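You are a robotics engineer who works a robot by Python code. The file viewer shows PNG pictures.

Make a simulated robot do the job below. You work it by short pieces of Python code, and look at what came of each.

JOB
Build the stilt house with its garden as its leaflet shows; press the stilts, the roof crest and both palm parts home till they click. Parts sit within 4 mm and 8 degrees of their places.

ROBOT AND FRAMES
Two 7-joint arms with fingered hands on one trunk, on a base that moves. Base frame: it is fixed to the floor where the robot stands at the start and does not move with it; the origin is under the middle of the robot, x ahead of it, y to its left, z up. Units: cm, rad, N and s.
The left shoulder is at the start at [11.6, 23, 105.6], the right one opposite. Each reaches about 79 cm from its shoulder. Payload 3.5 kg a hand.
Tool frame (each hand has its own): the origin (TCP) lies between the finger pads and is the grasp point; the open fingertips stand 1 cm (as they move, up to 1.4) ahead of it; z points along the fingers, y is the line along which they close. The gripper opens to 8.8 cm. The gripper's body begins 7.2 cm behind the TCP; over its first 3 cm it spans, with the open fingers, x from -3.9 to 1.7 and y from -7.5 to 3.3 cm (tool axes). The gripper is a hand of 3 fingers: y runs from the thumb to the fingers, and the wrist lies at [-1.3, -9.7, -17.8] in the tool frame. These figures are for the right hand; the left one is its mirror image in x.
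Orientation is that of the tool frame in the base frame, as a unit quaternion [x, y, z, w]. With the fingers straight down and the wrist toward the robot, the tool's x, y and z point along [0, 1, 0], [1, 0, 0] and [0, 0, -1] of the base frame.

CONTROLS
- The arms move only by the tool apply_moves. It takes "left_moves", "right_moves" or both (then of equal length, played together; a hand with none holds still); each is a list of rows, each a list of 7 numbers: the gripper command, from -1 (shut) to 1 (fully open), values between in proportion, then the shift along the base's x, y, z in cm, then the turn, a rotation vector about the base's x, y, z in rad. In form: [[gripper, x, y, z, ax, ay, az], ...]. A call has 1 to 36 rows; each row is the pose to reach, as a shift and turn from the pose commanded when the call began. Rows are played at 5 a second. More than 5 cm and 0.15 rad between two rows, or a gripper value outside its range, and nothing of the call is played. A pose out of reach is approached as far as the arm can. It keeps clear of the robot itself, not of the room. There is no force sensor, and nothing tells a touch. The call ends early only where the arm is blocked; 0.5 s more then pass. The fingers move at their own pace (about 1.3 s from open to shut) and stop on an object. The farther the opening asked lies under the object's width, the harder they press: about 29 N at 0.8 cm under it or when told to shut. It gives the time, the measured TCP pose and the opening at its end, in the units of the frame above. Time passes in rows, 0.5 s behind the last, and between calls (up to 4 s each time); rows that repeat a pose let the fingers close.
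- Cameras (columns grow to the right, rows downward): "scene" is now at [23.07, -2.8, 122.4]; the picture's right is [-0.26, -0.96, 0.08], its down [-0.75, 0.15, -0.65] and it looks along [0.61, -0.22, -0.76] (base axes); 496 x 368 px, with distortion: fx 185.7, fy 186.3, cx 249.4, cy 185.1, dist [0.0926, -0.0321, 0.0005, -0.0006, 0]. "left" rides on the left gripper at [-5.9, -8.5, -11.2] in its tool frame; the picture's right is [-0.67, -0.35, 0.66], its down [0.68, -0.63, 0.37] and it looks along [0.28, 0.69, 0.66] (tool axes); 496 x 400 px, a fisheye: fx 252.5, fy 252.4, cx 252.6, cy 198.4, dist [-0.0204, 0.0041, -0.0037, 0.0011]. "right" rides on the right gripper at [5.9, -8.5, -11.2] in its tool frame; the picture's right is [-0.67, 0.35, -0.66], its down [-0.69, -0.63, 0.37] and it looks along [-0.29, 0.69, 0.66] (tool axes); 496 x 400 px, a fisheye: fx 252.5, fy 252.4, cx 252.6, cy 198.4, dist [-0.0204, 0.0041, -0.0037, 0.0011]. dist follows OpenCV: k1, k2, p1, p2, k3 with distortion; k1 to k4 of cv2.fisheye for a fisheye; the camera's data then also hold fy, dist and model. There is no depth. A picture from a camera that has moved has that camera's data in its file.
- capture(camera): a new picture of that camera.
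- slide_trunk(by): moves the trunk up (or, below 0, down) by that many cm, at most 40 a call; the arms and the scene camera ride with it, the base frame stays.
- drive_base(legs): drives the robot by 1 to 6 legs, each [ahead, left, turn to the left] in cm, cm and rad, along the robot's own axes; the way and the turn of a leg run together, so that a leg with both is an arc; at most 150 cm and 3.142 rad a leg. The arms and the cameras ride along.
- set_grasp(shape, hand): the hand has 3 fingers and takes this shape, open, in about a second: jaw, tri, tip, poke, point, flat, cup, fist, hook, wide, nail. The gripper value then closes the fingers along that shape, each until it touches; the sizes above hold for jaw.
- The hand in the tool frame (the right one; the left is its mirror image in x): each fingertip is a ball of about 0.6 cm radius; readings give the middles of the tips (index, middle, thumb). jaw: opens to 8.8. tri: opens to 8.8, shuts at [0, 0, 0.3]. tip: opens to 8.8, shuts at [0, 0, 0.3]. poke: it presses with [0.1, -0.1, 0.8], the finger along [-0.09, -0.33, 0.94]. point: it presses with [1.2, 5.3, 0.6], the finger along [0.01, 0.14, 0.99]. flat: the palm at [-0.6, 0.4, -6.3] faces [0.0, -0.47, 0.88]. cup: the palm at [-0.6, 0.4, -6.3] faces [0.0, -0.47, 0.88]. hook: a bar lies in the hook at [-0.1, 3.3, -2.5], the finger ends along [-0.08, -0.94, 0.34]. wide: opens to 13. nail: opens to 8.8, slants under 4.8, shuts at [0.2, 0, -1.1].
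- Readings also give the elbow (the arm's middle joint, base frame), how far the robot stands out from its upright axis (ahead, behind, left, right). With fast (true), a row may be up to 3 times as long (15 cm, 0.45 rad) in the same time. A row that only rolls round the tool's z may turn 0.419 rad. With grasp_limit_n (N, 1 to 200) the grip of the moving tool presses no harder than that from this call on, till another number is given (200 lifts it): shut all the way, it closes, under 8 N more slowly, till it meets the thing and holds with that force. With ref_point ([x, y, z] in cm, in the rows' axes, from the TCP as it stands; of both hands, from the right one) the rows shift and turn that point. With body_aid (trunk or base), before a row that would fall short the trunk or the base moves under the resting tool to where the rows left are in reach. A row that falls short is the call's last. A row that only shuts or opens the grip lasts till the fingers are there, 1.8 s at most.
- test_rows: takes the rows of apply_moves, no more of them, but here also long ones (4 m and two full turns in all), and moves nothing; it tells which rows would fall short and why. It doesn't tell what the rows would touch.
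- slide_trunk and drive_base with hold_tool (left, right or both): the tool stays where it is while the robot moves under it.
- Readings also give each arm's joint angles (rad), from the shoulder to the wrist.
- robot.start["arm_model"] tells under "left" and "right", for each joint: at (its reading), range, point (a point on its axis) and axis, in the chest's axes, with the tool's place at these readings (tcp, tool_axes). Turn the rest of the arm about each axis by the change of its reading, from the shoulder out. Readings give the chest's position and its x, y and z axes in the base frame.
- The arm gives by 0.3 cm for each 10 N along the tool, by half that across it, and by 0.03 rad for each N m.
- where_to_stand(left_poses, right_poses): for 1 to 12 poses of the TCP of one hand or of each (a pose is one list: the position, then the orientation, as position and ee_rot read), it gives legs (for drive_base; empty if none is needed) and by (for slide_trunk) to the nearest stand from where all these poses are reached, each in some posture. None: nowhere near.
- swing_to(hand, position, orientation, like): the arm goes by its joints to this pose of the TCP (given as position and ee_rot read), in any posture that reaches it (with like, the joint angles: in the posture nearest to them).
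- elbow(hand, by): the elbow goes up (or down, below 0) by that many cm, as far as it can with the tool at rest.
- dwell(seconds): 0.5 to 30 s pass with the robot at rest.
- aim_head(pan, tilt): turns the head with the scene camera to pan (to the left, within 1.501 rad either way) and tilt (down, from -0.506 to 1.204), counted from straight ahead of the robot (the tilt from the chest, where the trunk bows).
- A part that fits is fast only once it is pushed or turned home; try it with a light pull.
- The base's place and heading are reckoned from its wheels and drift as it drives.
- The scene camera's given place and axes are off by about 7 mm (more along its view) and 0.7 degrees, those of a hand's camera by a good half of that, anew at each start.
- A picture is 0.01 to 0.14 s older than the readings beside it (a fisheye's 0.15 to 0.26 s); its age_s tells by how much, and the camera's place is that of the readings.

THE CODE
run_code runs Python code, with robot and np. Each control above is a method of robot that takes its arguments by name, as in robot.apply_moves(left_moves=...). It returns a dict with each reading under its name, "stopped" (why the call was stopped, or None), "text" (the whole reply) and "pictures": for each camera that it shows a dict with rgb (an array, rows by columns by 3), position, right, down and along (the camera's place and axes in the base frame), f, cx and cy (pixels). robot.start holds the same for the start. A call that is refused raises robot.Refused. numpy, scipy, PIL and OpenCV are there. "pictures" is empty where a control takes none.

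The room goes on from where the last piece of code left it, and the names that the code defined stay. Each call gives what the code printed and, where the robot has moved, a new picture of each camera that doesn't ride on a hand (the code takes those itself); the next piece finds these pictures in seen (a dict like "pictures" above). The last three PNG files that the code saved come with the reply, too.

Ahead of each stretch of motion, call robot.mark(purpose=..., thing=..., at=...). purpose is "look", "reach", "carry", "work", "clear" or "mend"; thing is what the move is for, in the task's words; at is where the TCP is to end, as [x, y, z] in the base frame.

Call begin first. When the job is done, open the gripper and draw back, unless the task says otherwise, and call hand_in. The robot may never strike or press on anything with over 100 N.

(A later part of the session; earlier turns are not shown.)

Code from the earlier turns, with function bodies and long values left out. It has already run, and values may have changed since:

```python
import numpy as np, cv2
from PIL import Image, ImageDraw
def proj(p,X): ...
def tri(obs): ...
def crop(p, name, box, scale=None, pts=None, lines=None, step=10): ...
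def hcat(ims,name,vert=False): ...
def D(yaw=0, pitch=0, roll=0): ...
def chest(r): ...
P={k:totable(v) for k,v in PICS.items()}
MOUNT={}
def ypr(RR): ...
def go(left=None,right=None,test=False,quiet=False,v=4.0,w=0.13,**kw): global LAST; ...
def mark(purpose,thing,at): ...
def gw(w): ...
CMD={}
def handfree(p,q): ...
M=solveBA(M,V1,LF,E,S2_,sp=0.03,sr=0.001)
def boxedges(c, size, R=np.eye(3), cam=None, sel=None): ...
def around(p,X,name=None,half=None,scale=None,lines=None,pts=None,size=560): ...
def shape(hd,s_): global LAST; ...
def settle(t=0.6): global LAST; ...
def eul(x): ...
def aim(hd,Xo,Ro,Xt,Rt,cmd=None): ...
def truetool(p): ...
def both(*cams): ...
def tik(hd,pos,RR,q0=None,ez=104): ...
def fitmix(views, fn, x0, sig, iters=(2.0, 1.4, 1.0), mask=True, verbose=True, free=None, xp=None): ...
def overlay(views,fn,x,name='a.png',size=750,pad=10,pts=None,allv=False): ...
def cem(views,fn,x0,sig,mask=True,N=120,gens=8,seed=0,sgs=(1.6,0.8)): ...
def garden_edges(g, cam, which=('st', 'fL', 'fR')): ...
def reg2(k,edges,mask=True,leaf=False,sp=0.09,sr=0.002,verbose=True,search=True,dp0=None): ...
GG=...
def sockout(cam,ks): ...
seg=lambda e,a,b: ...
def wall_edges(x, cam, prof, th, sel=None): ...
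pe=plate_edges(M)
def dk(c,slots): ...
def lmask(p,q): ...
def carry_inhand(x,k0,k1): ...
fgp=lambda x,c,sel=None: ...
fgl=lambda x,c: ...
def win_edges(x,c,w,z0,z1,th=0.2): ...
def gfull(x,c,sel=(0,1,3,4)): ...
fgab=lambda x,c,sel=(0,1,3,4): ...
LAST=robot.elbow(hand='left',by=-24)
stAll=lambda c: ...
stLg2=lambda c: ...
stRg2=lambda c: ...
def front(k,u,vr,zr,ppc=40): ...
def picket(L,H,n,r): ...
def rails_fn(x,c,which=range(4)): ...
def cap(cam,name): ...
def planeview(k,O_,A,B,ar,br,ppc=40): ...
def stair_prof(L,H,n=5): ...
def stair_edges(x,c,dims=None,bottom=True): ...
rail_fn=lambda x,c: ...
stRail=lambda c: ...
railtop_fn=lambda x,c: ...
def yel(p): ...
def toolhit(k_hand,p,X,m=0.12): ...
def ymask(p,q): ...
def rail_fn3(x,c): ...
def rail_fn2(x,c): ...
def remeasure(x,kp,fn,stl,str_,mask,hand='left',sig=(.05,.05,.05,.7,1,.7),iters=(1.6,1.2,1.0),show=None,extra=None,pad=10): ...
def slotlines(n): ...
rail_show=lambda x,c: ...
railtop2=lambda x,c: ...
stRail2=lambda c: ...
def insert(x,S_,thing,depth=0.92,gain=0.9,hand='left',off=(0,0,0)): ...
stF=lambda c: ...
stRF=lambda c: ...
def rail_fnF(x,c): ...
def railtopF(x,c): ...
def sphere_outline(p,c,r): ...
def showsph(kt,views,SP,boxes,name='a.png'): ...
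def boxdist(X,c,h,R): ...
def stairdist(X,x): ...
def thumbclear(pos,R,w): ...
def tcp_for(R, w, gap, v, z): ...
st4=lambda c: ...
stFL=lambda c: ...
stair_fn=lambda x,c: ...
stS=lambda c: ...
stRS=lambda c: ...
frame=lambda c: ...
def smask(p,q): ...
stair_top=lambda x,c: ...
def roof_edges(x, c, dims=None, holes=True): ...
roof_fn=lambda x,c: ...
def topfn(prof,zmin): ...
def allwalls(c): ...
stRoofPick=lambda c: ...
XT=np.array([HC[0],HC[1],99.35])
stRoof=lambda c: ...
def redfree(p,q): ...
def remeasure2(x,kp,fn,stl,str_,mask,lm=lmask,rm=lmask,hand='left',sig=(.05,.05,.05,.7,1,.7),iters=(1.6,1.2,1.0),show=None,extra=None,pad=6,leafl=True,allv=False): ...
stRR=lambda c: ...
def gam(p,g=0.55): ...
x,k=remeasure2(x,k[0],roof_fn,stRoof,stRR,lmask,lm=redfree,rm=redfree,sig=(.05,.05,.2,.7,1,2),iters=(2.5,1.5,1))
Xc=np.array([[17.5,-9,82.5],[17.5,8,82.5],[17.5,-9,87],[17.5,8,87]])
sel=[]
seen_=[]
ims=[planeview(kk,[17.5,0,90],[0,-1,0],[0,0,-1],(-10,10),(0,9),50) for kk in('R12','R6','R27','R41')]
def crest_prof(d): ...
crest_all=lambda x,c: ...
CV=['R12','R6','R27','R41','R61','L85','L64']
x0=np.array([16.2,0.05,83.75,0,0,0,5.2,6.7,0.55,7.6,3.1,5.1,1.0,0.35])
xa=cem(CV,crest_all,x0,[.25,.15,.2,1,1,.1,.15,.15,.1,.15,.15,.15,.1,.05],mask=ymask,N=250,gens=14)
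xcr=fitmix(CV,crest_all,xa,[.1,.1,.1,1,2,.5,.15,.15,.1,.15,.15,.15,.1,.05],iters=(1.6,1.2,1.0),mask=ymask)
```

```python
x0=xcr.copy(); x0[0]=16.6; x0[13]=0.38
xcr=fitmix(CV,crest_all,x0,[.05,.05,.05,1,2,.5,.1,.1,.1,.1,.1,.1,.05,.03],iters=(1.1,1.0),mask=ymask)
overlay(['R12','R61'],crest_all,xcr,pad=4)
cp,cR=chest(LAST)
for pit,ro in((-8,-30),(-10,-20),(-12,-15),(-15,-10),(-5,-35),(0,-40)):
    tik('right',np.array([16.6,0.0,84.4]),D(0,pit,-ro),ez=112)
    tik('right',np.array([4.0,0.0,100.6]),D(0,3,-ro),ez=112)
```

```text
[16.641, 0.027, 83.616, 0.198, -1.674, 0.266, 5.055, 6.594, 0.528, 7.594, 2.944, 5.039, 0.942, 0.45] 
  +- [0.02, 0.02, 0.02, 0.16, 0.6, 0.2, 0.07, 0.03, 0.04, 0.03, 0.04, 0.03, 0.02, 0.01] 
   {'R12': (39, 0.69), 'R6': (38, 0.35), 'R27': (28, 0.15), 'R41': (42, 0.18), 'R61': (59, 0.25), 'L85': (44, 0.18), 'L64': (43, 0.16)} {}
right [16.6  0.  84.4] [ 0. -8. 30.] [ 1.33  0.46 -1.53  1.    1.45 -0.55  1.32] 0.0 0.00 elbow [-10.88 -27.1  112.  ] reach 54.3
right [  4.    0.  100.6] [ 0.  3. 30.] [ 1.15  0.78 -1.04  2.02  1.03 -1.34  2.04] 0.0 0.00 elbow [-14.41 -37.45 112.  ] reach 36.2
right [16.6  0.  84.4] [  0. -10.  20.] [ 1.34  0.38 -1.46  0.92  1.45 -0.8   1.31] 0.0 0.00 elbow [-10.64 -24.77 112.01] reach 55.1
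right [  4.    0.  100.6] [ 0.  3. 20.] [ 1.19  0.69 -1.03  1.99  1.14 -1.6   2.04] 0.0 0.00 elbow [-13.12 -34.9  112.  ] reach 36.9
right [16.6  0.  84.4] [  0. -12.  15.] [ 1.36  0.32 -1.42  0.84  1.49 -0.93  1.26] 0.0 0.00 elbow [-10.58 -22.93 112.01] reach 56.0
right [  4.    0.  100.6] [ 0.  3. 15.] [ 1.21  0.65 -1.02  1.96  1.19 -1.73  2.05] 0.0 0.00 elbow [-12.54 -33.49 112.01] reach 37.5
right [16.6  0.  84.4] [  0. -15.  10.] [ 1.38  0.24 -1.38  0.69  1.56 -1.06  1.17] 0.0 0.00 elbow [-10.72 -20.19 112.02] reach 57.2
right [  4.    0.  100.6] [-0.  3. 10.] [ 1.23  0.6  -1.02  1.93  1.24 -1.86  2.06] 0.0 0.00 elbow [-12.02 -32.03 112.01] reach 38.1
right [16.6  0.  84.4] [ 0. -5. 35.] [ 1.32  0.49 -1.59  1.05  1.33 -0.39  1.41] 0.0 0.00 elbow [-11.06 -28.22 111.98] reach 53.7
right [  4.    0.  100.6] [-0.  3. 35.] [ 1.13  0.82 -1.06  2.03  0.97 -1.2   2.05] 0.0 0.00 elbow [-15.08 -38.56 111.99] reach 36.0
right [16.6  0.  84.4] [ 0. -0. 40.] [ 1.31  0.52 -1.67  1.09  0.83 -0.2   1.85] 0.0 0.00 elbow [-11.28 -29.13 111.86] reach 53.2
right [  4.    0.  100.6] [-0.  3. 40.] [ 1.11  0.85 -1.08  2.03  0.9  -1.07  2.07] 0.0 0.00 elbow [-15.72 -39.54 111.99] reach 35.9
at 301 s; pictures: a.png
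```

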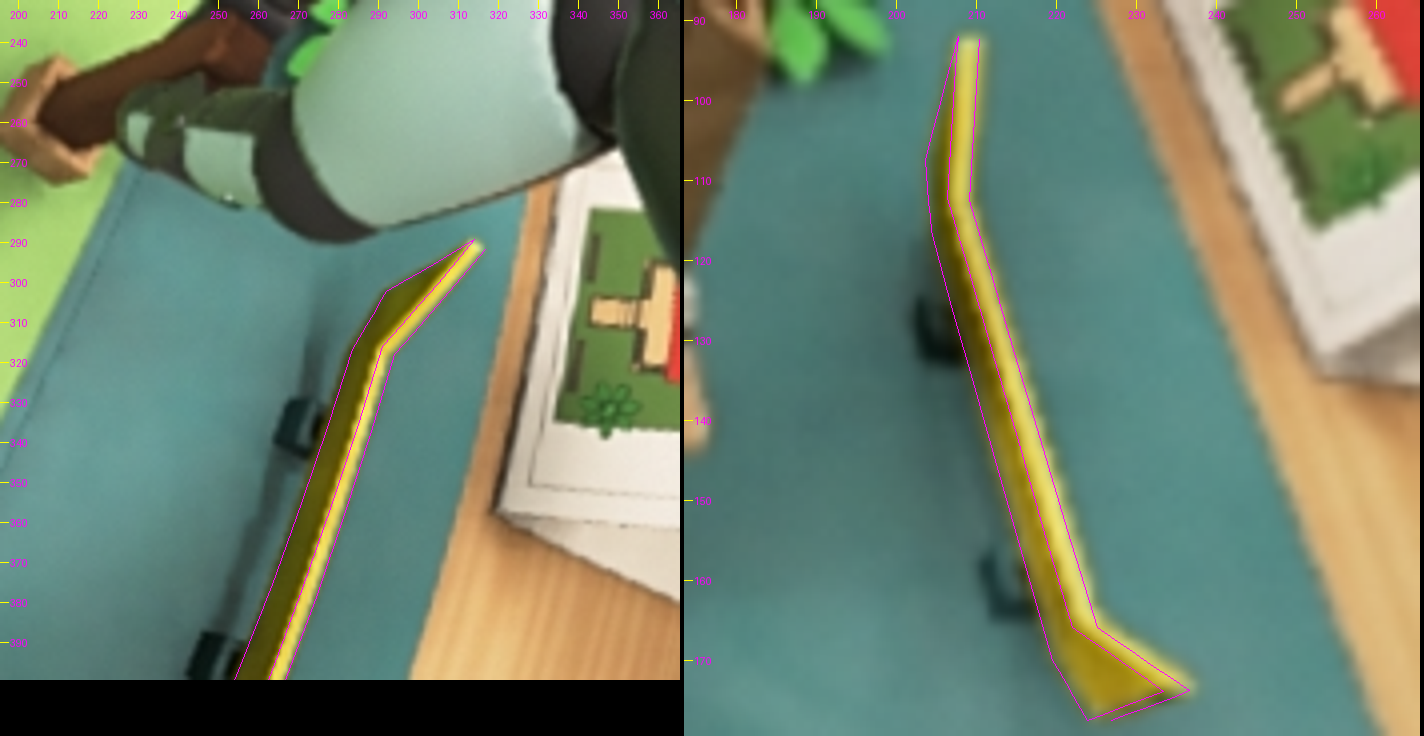

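```python
def camof(hd,pos,R,like):
    m=MOUNT[hd]; c=dict(P[like]); c={k_:v for k_,v in c.items() if not k_.startswith('_')}
    c['position']=pos+R@m[0]; c['right'],c['down'],c['along']=(R@m[1]).T; return c
def obs_search(hd,T,campos,spread,ok,yr,pr,rr,like,n=4000,ez=110,top=5,q0=None):
    rg=np.random.default_rng(0); out=[]; T=np.array(T,float)
    for i in range(n):
        a=[rg.uniform(*yr),rg.uniform(*pr),rg.uniform(*rr)]; R=D(*a); cpos=np.array(campos)+rg.uniform(-1,1,3)*spread; pos=cpos-R@MOUNT[hd][0]
        if not ok(pos,R): continue
        c=camof(hd,pos,R,like); q=proj(c,T)
        qq=np.concatenate([q+d for d in([0,0],[14,0],[-14,0],[0,14],[0,-14])])
        if not handfree(c,qq).all(): continue
        out.append((np.hypot(q[:,0]-250,q[:,1]-199).max()+6*np.linalg.norm(cpos-campos),a,pos,cpos))
    out.sort(key=lambda o:o[0])
    for o in out[:top]: print(round(o[0]),np.round(o[1]),o[2],o[3]); tik(hd,o[2],D(*o[1]),q0,ez)
    return out
T=[[4,7.6,104.5],[4,-7.6,104.5],[4,7,99.5],[4,-7,99.5],[4,3,99.5],[9,7,95],[-1.2,7,95]]
okL=lambda pos,R: min((pos+R@np.array(t))[1] for t in([0,0,1],[1,4.5,-2],[-1.5,4,-6],[2,4,-6]))>12.5 and pos[2]>92
o=obs_search('left',T,[3,21,107],1.5,okL,(-100,-20),(-5,30),(-25,25),'L89')
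```

```text
224 [-44.  11. -23.] [10.88 15.58 97.41] [  2.4   22.25 108.24]
left [10.88 15.58 97.41] [-44.18  10.95 -22.58] [ 0.94  0.9  -0.73  1.42  2.09 -1.08 -0.  ] 0.0 0.00 elbow [-18.14  43.02 109.98] reach 48.3
228 [-49.  16. -17.] [12.13 14.81 97.96] [  2.75  22.04 107.62]
left [12.13 14.81 97.96] [-49.35  16.08 -16.75] [ 0.96  0.89 -0.74  1.4   2.09 -1.03 -0.17] 0.0 0.00 elbow [-17.7   42.51 109.98] reach 48.6
at 301 s; pictures: none, as the robot has not moved
```

```python
T=[[4,7.6,104.5],[4,-7.6,104.5],[4,7,99.5],[4,-7,99.5],[4,3,99.5]]
o=obs_search('left',T,[3,22,107.5],2.0,okL,(-100,0),(-5,35),(-35,25),'L89',n=12000,top=8)
c=camof('left',o[0][2],D(*o[0][1]),'L89'); print(proj(c,np.array(T,float)))
c=camof('left',np.array([11.5,15.5,97.5]),D(-42,14,-20),'L89'); print(c['position'],proj(c,np.array(T+[[9,7,95],[-1.2,7,95],[-4,5.6,91],[-11,12,84],[9,12,84]],float)))
```

```text
173 [-47.  21. -31.] [  9.62  14.09 100.16] [  1.59  23.67 108.96]
left [  9.62  14.09 100.16] [-46.88  21.12 -30.75] [ 0.92  0.93 -0.74  1.41  2.41 -1.03 -0.27] 0.0 0.00 elbow [-18.73  43.68 109.96] reach 48.5
182 [-44.  19. -32.] [10.13 14.19 99.19] [  2.2   23.36 108.5 ]
left [10.13 14.19 99.19] [-44.25  18.6  -32.34] [ 0.94  0.92 -0.76  1.38  2.39 -1.02 -0.22] 0.0 0.00 elbow [-18.44  43.35 109.96] reach 49.0
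182 [-46.  21. -29.] [ 9.87 14.01 98.87] [  1.41  23.09 107.8 ]
left [ 9.87 14.01 98.87] [-45.58  20.55 -29.06] [ 0.92  0.94 -0.78  1.43  2.36 -0.95 -0.27] 0.0 0.00 elbow [-18.89  43.85 109.96] reach 48.2
187 [-56.   9. -27.] [ 7.23 15.16 96.02] [  1.4   23.81 107.2 ]
left [ 7.23 15.16 96.02] [-56.44   9.35 -27.3 ] [ 0.96  0.89 -0.79  1.35  2.36 -1.28 -0.17] 0.0 0.00 elbow [-17.69  42.5  109.97] reach 49.5
188 [-52.   9. -34.] [ 7.62 14.67 95.47] [  2.34  23.76 106.57]
left [ 7.62 14.67 95.47] [-51.69   9.3  -34.42] [ 0.98  0.88 -0.85  1.27  2.47 -1.24 -0.18] 0.0 0.00 elbow [-17.33  42.05 109.97] reach 50.6
188 [-58.  11. -21.] [ 9.58 15.23 97.69] [  2.59  23.55 108.44]
left [ 9.58 15.23 97.69] [-57.55  11.21 -21.2 ] [ 0.98  0.85 -0.71  1.32  2.27 -1.3  -0.18] 0.0 0.00 elbow [-16.98  41.61 109.98] reach 49.9
191 [-57.  23. -12.] [ 12.3   14.84 100.87] [  2.42  23.42 108.77]
left [ 12.3   14.84 100.87] [-56.65  23.16 -11.5 ] [ 0.94  0.9  -0.67  1.42  2.18 -1.03 -0.37] 0.0 0.00 elbow [-18.07  42.94 109.97] reach 48.3
192 [-52.  20. -17.] [ 10.35  15.39 100.17] [  1.    23.71 108.95]
left [ 10.35  15.39 100.17] [-52.1   20.39 -17.38] [ 0.91  0.94 -0.67  1.48  2.18 -1.03 -0.24] 0.0 0.00 elbow [-19.14  44.11 109.97] reach 47.2
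[[355.07 127.07]
 [364.95  91.83]
 [367.62 189.29]
 [373.38 132.09]
 [370.4  166.47]]
[  1.99  21.78 107.68] [[376.69  54.09]
 [384.47  22.25]
 [397.93 126.62]
 [398.49  65.47]
 [398.86 101.34]
 [346.21 181.74]
 [471.45 179.1 ]
 [493.33 204.79]
 [536.35 310.51]
 [354.89 298.19]]
at 301 s; pictures: none, as the robot has not moved
```

```python
p0=CMD['left'][0]; LO=(np.array([10,14.5,98.5]),D(-46,17,-25))
mark('carry','roof',p0+[0,-0.1,-0.14])
go(left=[(p0+[-0.02,-0.1,-0.14],None,None)],quiet=True)
p0=CMD['left'][0]
mark('clear','roof',LO[0])
go(left=[(None,None,gw(2.5),None,3),(p0+[0,0.2,2.6],None,None,2),(np.array([7.0,8.0,103.0]),D(-24,8,-6),None),(LO[0],LO[1],None)])
settle(0.5); k=both('left','right')
Image.fromarray(P[k[0]]['rgb']).resize((992,800),Image.BICUBIC).save('b.png')
reg2(k[1],stRR,leaf=True,mask=redfree)
stLO=lambda c:[seg(pe[3],0.1,1),seg(pe[0],0,0.2)]+sockout(c,['FL'])+dk(c,('gL',))
reg2(k[0],stLO,leaf=True,mask=redfree)
xroof=fitmix(k,roof_fn,x,[.1,.1,.1,1,1,1],iters=(2,1.3,1.0),mask=lmask); print(xroof[:3]-XT)
overlay(k,roof_fn,xroof,pad=25)
```

```text
left at [ 9.87 14.64 98.72] ypr [-45.62  16.85 -25.03] w 2.31 | err [-0.13  0.14  0.22] [0.09 0.13 0.37] 
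   q [ 0.91  0.95 -0.74  1.49  2.2  -0.98 -0.13] elbow [-19.27  44.29 110.26] tips [[-0.49, 1.82, 0.32], [1.04, 1.88, 0.37], [0.08, -1.92, 0.28]]
t 306.3 stopped None chest [-45.12   0.48 119.97]
pictures ['L90', 'R90']
reg R90 true-cmd [-0.01  0.02  0.05] rot [-0.34  0.34 -0.84] 118 18 med 0.12
reg L90 true-cmd [-0.15  0.25  0.03] rot [ 1.18  1.13 -0.83] 48 1 med 0.23
[3.988, 0.024, 99.465, 0.125, -0.075, 0.027] 
  +- [0.01, 0.01, 0.01, 0.05, 0.07, 0.06] 
   {'L90': (98, 0.26), 'R90': (90, 0.2)} {}
[-0.02  0.1  -0.05]
at 307 s; pictures: scene, b.png, a.png
```

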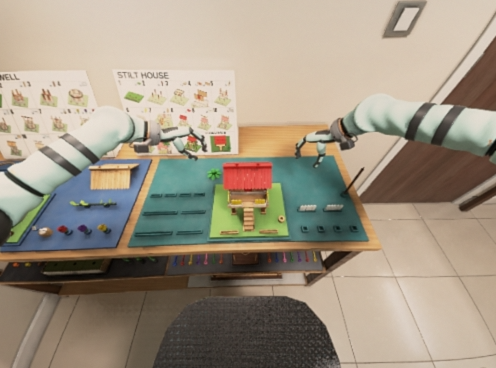

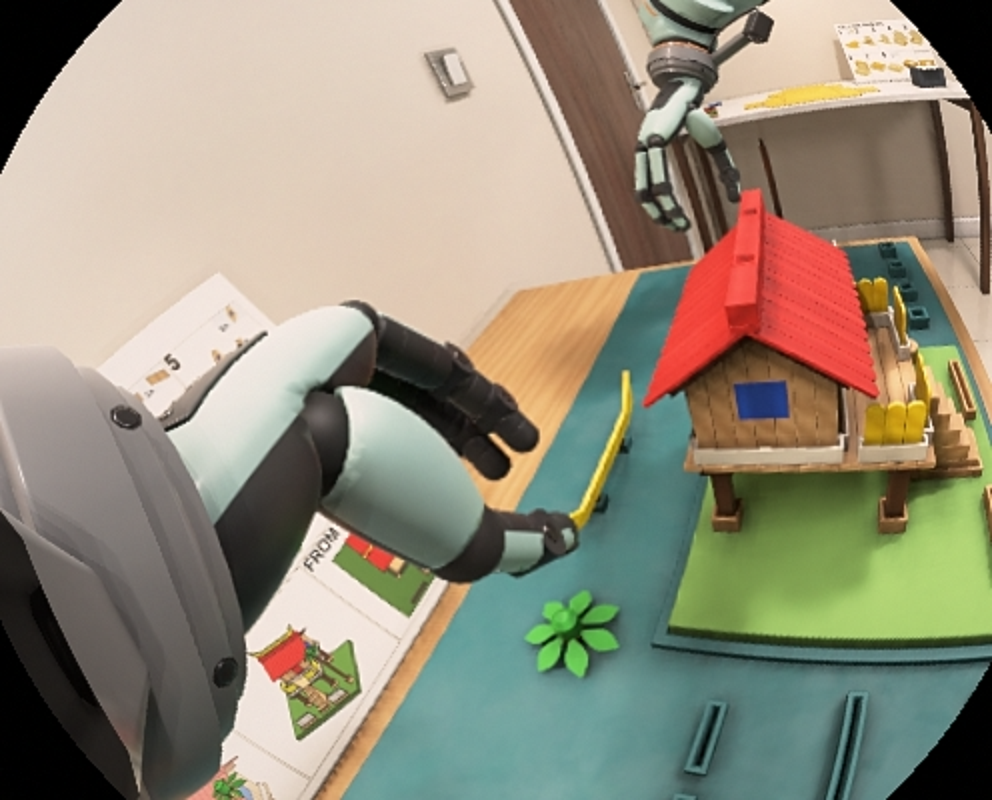

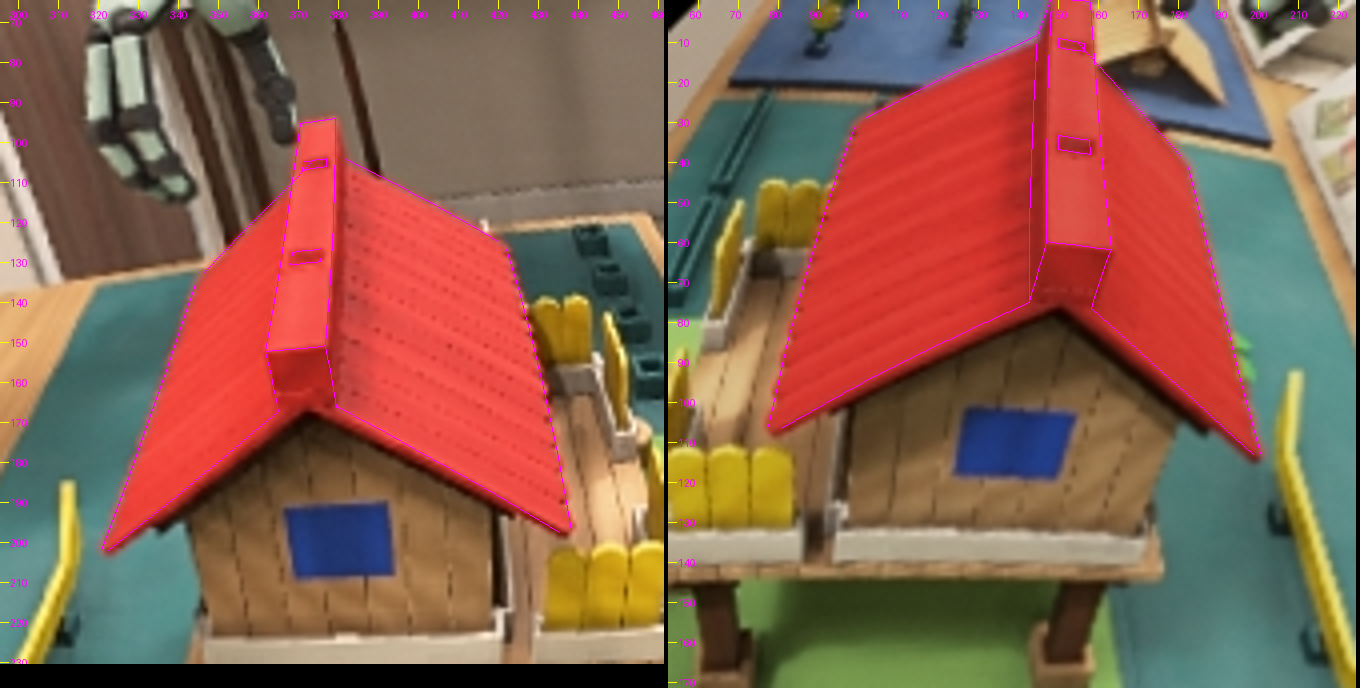

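```python
RGc=D(0.2,-14,10); Gc=np.array([16.63+0.1,0.1,84.47])
mark('reach','roof crest',Gc)
shape('right','jaw')
wp=[(np.array([15.0,-14.5,94.5]),D(20,-10,11),gw(4.5)),(np.array([16.9,-4.0,91.0]),D(3,-14,10),gw(2.2)),(Gc+[0,0,3.6],RGc,gw(1.8),3),(Gc+[0,0,2.3],RGc,None,1.5)]
go(right=wp+[(Gc,None,None)],test=True)
go(right=wp); settle(0.5); k=both('left','right')
Image.fromarray(P[k[0]]['rgb']).resize((992,800),Image.BICUBIC).save('a.png')
Image.fromarray(P[k[1]]['rgb']).resize((992,800),Image.BICUBIC).save('b.png')
```

```text
right at [  9.22 -18.88  95.51] ypr [45.08 -2.07 12.04] w 8.03 | err [-0.08  0.12  0.01] [-0.02  0.08  0.08] 
   q [ 1.36  1.12 -1.42  1.52  2.18 -0.85 -0.02] elbow [-17.64 -43.67 120.95] tips [[0.54, 4.9, 0.22], [-0.9, 4.98, 0.25], [-0.07, -4.88, 0.13]]
t 307.7 stopped None chest [-45.13   0.5  119.97]
11 rows: every row is in reach
right fingertips at the last pose, as now bent (base frame): [[89.7, -23.5, 83.2], [89.8, -24.9, 82.9], [80.3, -25.3, 85.6]]
right at [16.7   0.07 86.58] ypr [  0.22 -13.84   9.65] w 1.84 | err [-0.03 -0.03 -0.19] [-0.34 -0.16  0.1 ] 
   q [ 1.58  0.31 -1.81  0.84  1.84 -0.87  1.25] elbow [ -9.58 -20.54 117.88] tips [[0.51, 1.52, 0.33], [-0.89, 1.53, 0.3], [0.01, -1.58, 0.16]]
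t 311.0 stopped None chest [-44.97   0.62 119.93]
pictures ['L91', 'R91']
at 312 s; pictures: scene, a.png, b.png
```

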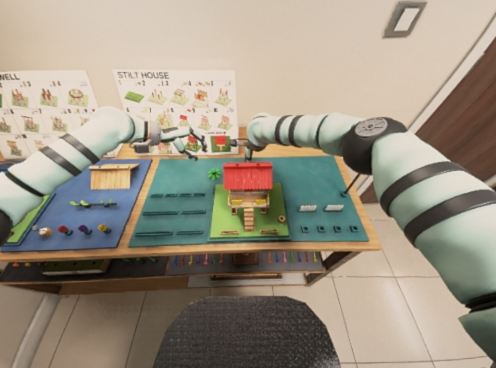

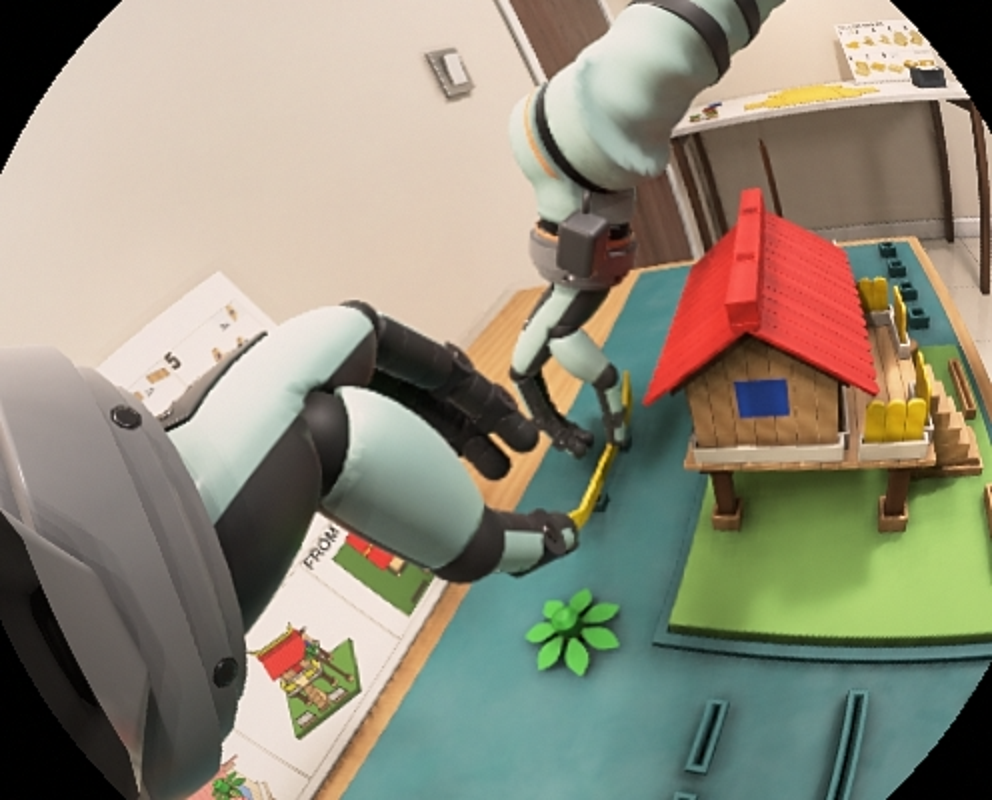

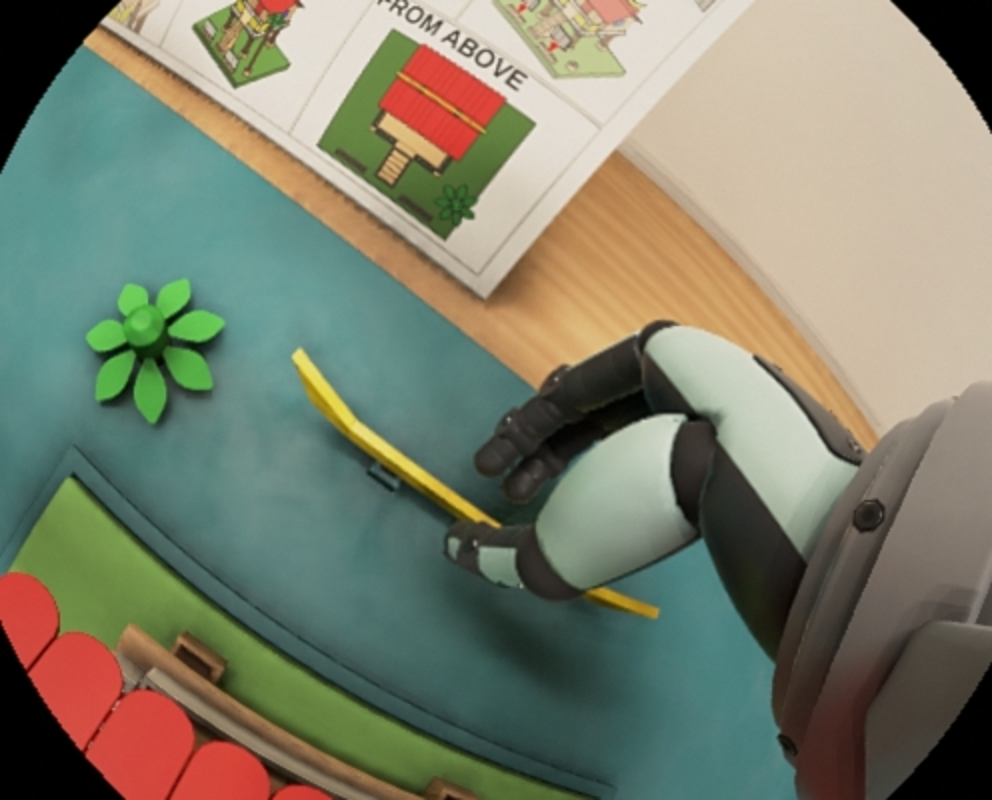

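```python
stRC=lambda c:[seg(pe[0],0,0.85),seg(pe[3],0.85,1)]
reg2(k[1],stRC,leaf=True,mask=redfree); reg2(k[0],lambda c:stLO(c)+roof_fn(xroof,c),leaf=True,mask=lmask)
xcr=fitmix(['R6','R27','R41','R61','L85','L64',k[1],'L90'],crest_all,xcr,[.05,.05,.05,1,2,.5,.05,.05,.05,.05,.05,.05,.05,.02],iters=(1.1,1.0),mask=ymask)
CD=xcr[6:14].copy(); crest_fn=lambda x,c:wall_edges(x[:6],c,crest_prof(CD),CD[7])
overlay([k[1]],crest_fn,xcr,pad=4,size=1000)
Tp,TR=truetool(P[k[1]]); print(Tp,Tp+np.array(LAST['right_fingertips'])@TR.T)
```

```text
reg R91 true-cmd [ 0.   -0.02 -0.01] rot [0.5  0.22 0.04] 20 2 med 0.11
reg L91 true-cmd [-0.13  0.31 -0.05] rot [2.18 0.63 0.17] 145 1 med 0.20
[16.675, 0.035, 83.571, 0.411, -0.376, 0.453, 5.049, 6.552, 0.548, 7.587, 2.932, 5.032, 0.952, 0.443] 
  +- [0.01, 0.02, 0.02, 0.06, 0.32, 0.12, 0.04, 0.02, 0.03, 0.03, 0.03, 0.02, 0.01, 0.01] 
   {'R6': (38, 0.13), 'R27': (26, 0.27), 'R41': (38, 0.12), 'R61': (57, 0.18), 'L85': (41, 0.35), 'L64': (43, 0.17), 'R91': (46, 0.11), 'L90': (45, 0.12)} {}
[16.73  0.08 86.76] [[18.15  0.65 86.17]
 [18.12 -0.74 85.96]
 [15.16  0.11 86.99]]
at 312 s; pictures: a.png
```

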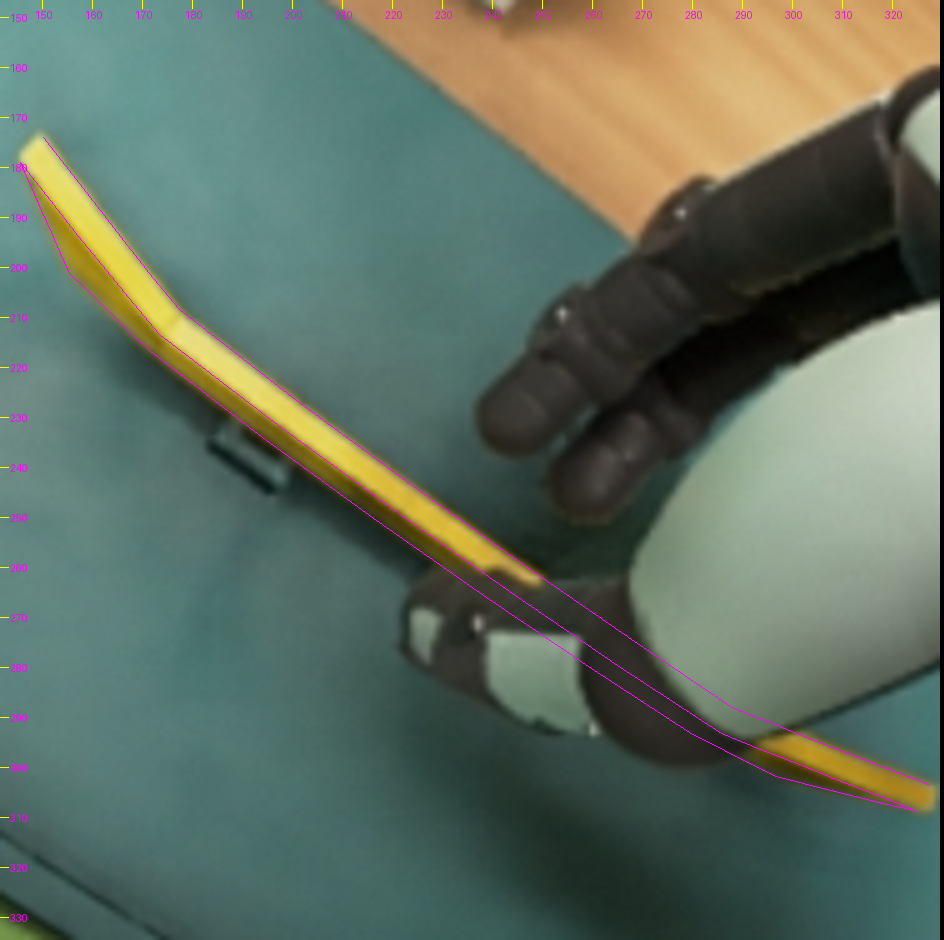

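```python
G=np.array([16.8,0.12,84.42]); mark('reach','roof crest',G)
go(right=[(G,None,gw(1.5),1.2),(None,None,-1.0)],grasp_limit_n=8)
k=both('left','right'); kg=k[1]
reg2(k[1],stRC,leaf=True,mask=redfree); reg2(k[0],lambda c:stLO(c)+roof_fn(xroof,c),leaf=True,mask=lmask)
xg=fitmix(k,crest_fn,cem(k,crest_fn,xcr[:6],[.06,.06,.04,1,4,.5],mask=ymask),[.05,.05,.05,1,3,.5],iters=(1.1,1.0),mask=ymask)
overlay(k,crest_fn,xg,pad=10)
Tp,TR=truetool(P[k[1]]); print(Tp,Tp+np.array(LAST['right_fingertips'])@TR.T)
```

```text
right at [16.8   0.06 84.38] ypr [  0.22 -13.84   9.65] w 0.01 | err [-0.   -0.06 -0.04] [-0.34 -0.16  0.1 ] 
   q [ 1.53  0.27 -1.8   0.77  1.83 -0.84  1.2 ] elbow [-10.16 -19.98 116.11] tips [[0.46, 0.46, 0.43], [-0.92, 0.49, 0.24], [0.06, -0.77, 0.23]]
t 313.6 stopped None chest [-44.9    0.6  119.98]
pictures ['L92', 'R92']
reg R92 true-cmd [ 0.02 -0.    0.01] rot [0.24 0.11 0.84] 16 1 med 0.14
reg L92 true-cmd [-0.09  0.31 -0.06] rot [ 2.26  0.92 -0.04] 149 1 med 0.23
[16.611, 0.033, 83.592, 0.74, -0.388, 0.513] 
  +- [0.01, 0.02, 0.03, 0.11, 0.26, 0.31] 
   {'L92': (38, 0.19), 'R92': (75, 0.19)} {}
[16.82  0.12 84.43] [[17.18  0.65 83.98]
 [17.2  -0.75 83.93]
 [16.02  0.21 84.4 ]]
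at 314 s; pictures: scene, a.png
```

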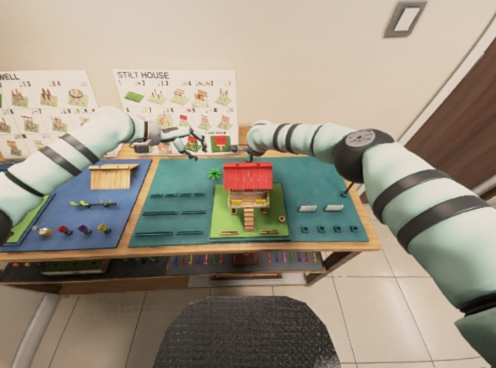

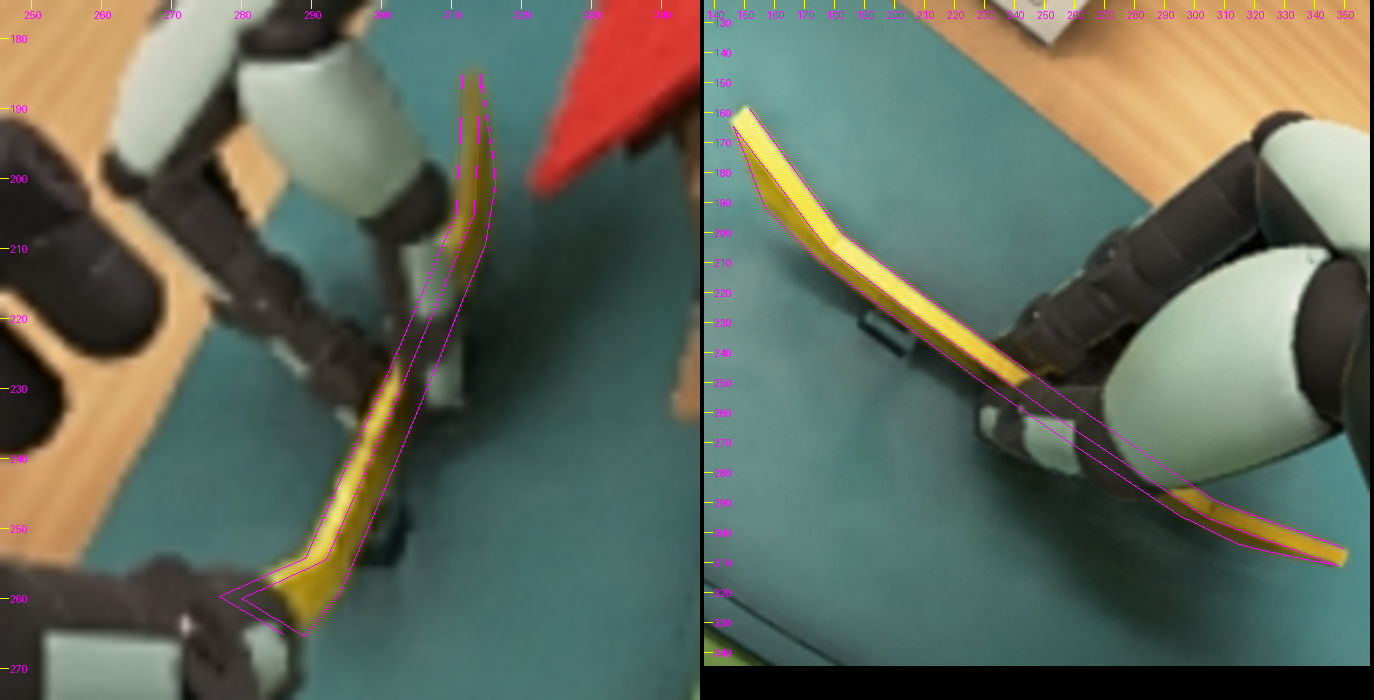

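```python
G=CMD['right'][0]; mark('carry','roof crest',[4,0,100.3])
go(right=[(G+[0,0,1.5],None,None,0.8),(G+[0,0,4.5],None,None,3)])
k=both('left','right')
reg2(k[1],stRC,leaf=True,mask=redfree); reg2(k[0],lambda c:stLO(c)+roof_fn(xroof,c),leaf=True,mask=lmask)
x=carry_inhand(xg,kg,k[1]); print(x)
xa=cem(k,crest_fn,x,[.15,.08,.1,3,8,2],mask=ymask,N=200,gens=12); print(xa)
x=fitmix(k,crest_fn,xa,[.05,.05,.05,1,3,.5],iters=(1.1,1.0),mask=ymask)
overlay(k,crest_fn,x,pad=10)
```

```text
right at [16.54  0.22 89.02] ypr [  0.22 -13.84   9.65] w 0.01 | err [-0.26  0.1   0.1 ] [-0.34 -0.16  0.1 ] 
   q [ 1.63  0.34 -1.83  0.9   1.88 -0.89  1.27] elbow [ -9.28 -21.15 119.42] tips [[0.52, 0.17, 0.28], [-0.89, 0.58, 0.29], [-0.05, -0.94, 0.2]]
t 314.8 stopped None chest [-44.84   0.6  119.89]
pictures ['L93', 'R93']
reg R93 true-cmd [-0.09  0.04 -0.03] rot [ 0.51  1.57 -0.9 ] 20 4 med 0.20
reg L93 true-cmd [-0.14  0.3  -0.02] rot [ 2.02  1.05 -0.38] 146 1 med 0.21
[16.5   0.08 88.06  0.68 -0.28  0.61]
[16.41  0.   88.05 10.26 10.06  4.24]
[16.364, 0.084, 88.119, 10.446, 11.228, 4.781] 
  +- [0.01, 0.02, 0.02, 0.07, 0.28, 0.22] 
   {'L93': (38, 0.18), 'R93': (63, 0.1)} {}
at 315 s; pictures: scene, a.png
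```

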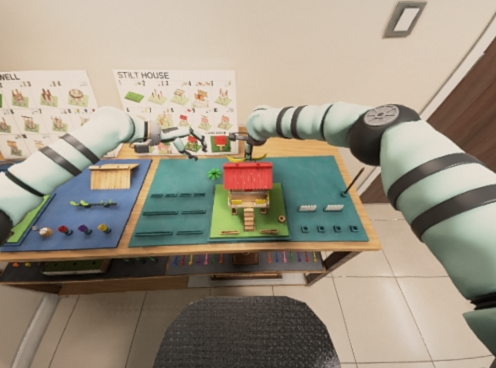

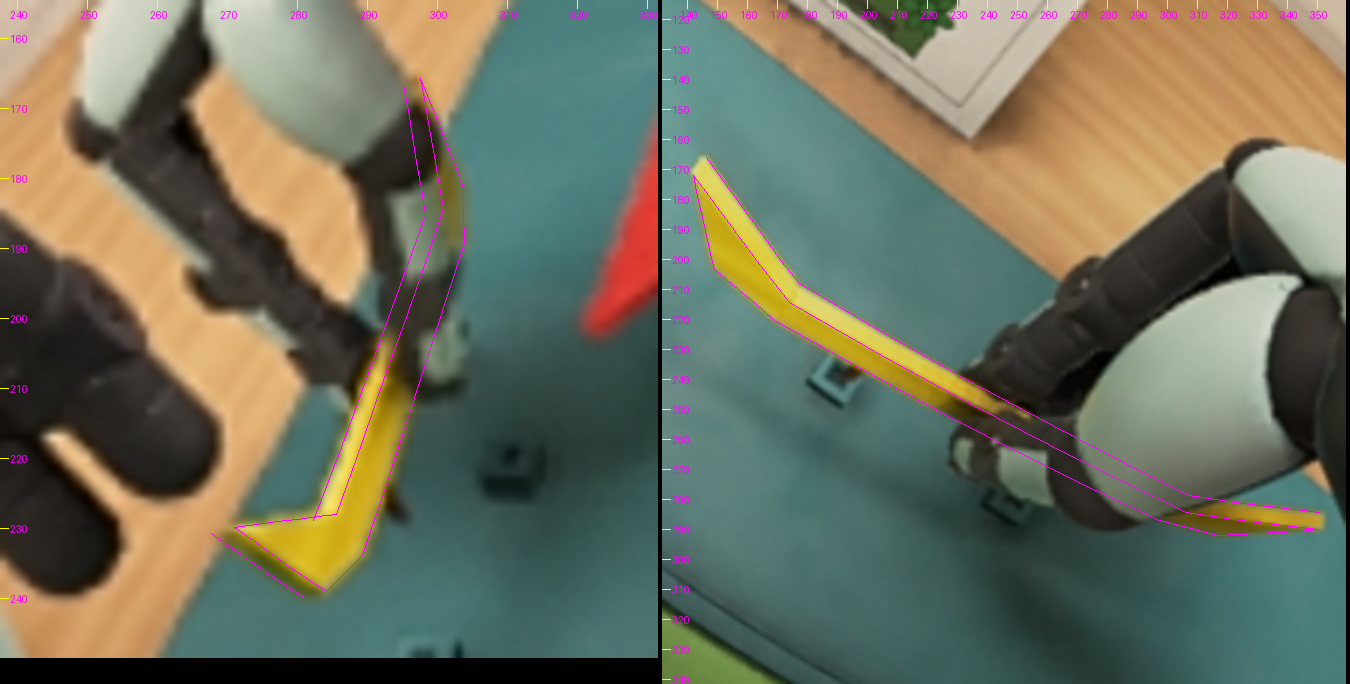

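```python
XC=xroof[:3].copy(); RC=eul(xroof[3:6]); kp=k[1]
pos,RR=aim('right',x[:3],eul(x[3:]),XC+[0,0,2.15],RC); print(pos,ypr(RR))
wp=[(np.array([15.8,0.1,95.5]),D(-3,-11,8),None),(np.array([11.5,0.1,101.8]),D(-8,-5,6),None),(pos+[2.0,0,1.0],RR,None),(pos,RR,None,1.5)]
go(right=wp,test=True)
go(right=wp); settle(0.5); k=both('left','right')
reg2(k[0],lambda c:stLO(c)+roof_fn(xroof,c),leaf=True,mask=lmask)
Image.fromarray(P[k[1]]['rgb']).resize((992,800),Image.BICUBIC).save('b.png')
stRK=lambda c:roof_fn(xroof,c)+[seg(pe[3],0,1)]+garden_edges(GG,c,('fL',))+dk(c,('fL','pL'))
def yfree(p,q):
    q=np.asarray(q,float); H,W=p['rgb'].shape[:2]
    i=np.clip(np.round(q[...,1]).astype(int),0,H-1); j=np.clip(np.round(q[...,0]).astype(int),0,W-1)
    return (yel(p)[i,j]==0)&lmask(p,q)
reg2(k[1],stRK,leaf=True,mask=yfree)
x0=carry_inhand(x,kp,k[1]); print(x0)
x=fitmix(k,crest_fn,cem(k,crest_fn,x0,[.06,.06,.06,1,2,1],mask=ymask),[.05,.05,.05,1,3,.5],iters=(1.1,1.0),mask=ymask)
overlay(k,lambda x,c:crest_fn(x,c)+roof_fn(xroof,c),x,pad=4)
```

```text
[  4.26   0.05 102.49] [-10.03  -2.04   7.32]
8 rows: every row is in reach
right fingertips at the last pose, as now bent (base frame): [[72.8, -25.7, 102.3], [73.2, -27.1, 102.1], [71.7, -26.3, 102.4]]
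right at [  4.34   0.09 102.62] ypr [-9.96 -2.29  7.24] w 0.01 | err [0.09 0.04 0.13] [-0.03  0.26  0.07] 
   q [ 2.2   0.58 -2.05  1.85  1.57 -1.04  2.36] elbow [-13.64 -23.46 138.06] tips [[0.52, 0.17, 0.28], [-0.88, 0.54, 0.3], [-0.02, -0.87, 0.18]]
t 317.5 stopped None chest [-45.12   0.68 120.12]
pictures ['L94', 'R94']
reg L94 true-cmd [-0.14  0.3  -0.03] rot [2.78 0.8  0.12] 143 1 med 0.22
reg R94 true-cmd [0.1  0.06 0.08] rot [-3.17  2.19 -1.55] 108 9 med 0.21
[  4.16   0.03 101.74   0.11   0.13   0.15]
[4.219, 0.096, 101.722, -2.882, 1.639, -0.561] 
  +- [0.01, 0.02, 0.02, 0.07, 0.24, 0.19] 
   {'L94': (44, 0.27), 'R94': (77, 0.19)} {}
at 318 s; pictures: scene, b.png, a.png
```

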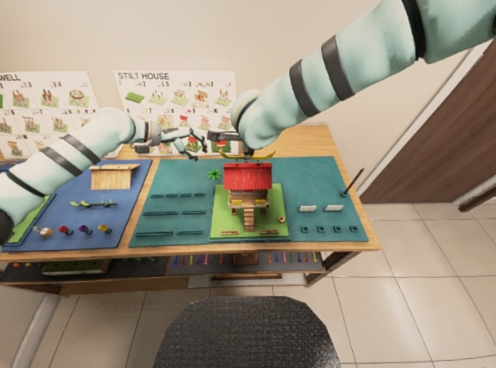

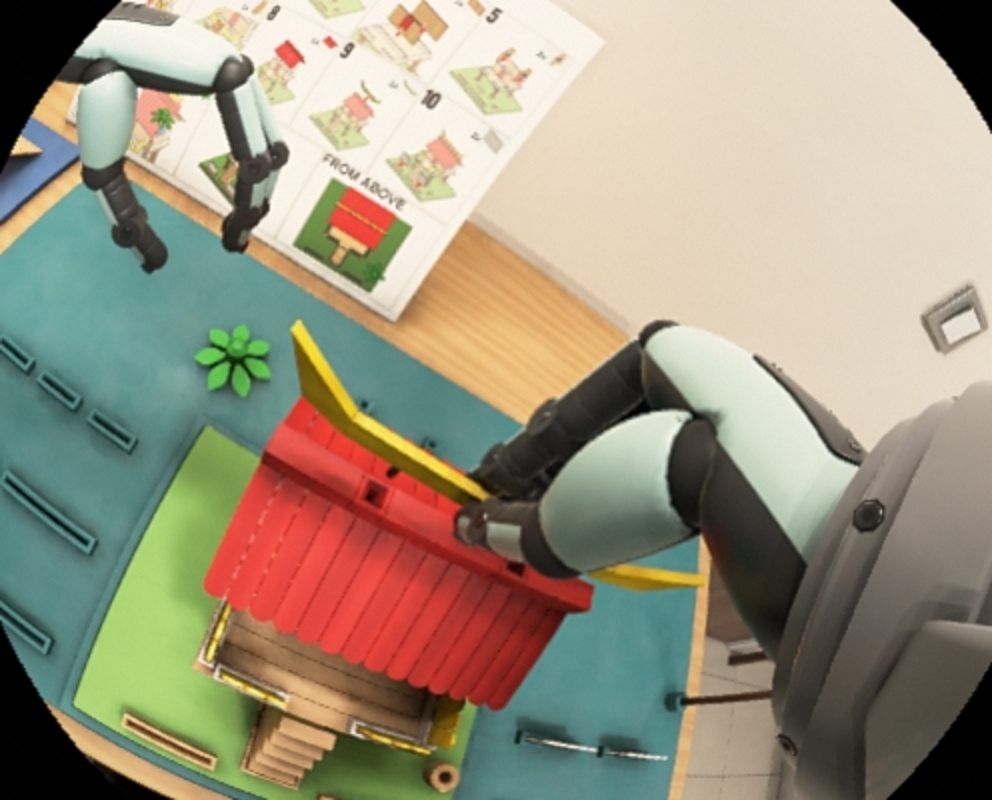

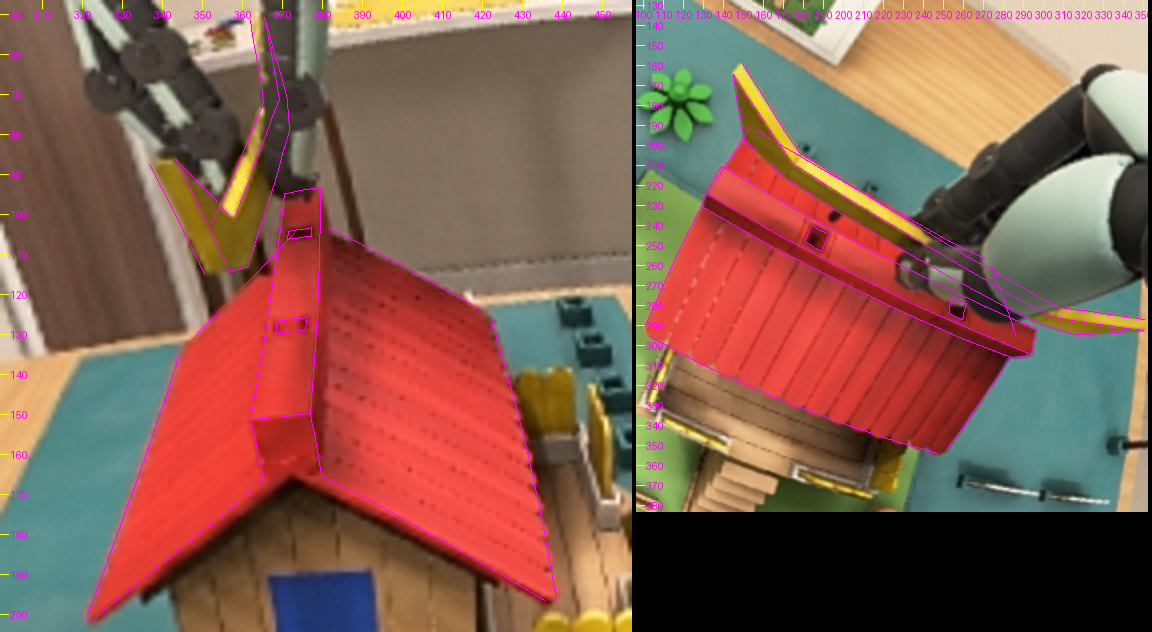

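```python
def peg_lines(x,c,L=1.0,w=0.36,hy=2.98):
    R_=eul(x[3:6]); out=[]
    for s in(1,-1):
        out+=[e[:2]+(True,) for e in boxedges(x[:3]+R_@np.array([0,s*hy,0]),(w,w,L),R_,None,('vert','bot'))]
    return out
ln=lambda c:[(np.array(e[:2]),(0,255,255)) for e in peg_lines(x,c)]+[np.array(e[:2]) for e in roof_fn(xroof,c)+crest_fn(x,c) if e[2]]
hcat([crop(gam(P[k[0]],0.7),None,(345,90,390,135),16),crop(gam(P[k[1]],0.7),None,(170,215,215,260),16)],'a.png')
hcat([crop(gam(P[k[0]],0.7),None,(345,90,390,135),16,lines=ln(P[k[0]])),crop(gam(P[k[1]],0.7),None,(170,215,215,260),16,lines=ln(P[k[1]]))],'b.png')
```

```text
at 318 s; pictures: a.png, b.png
```

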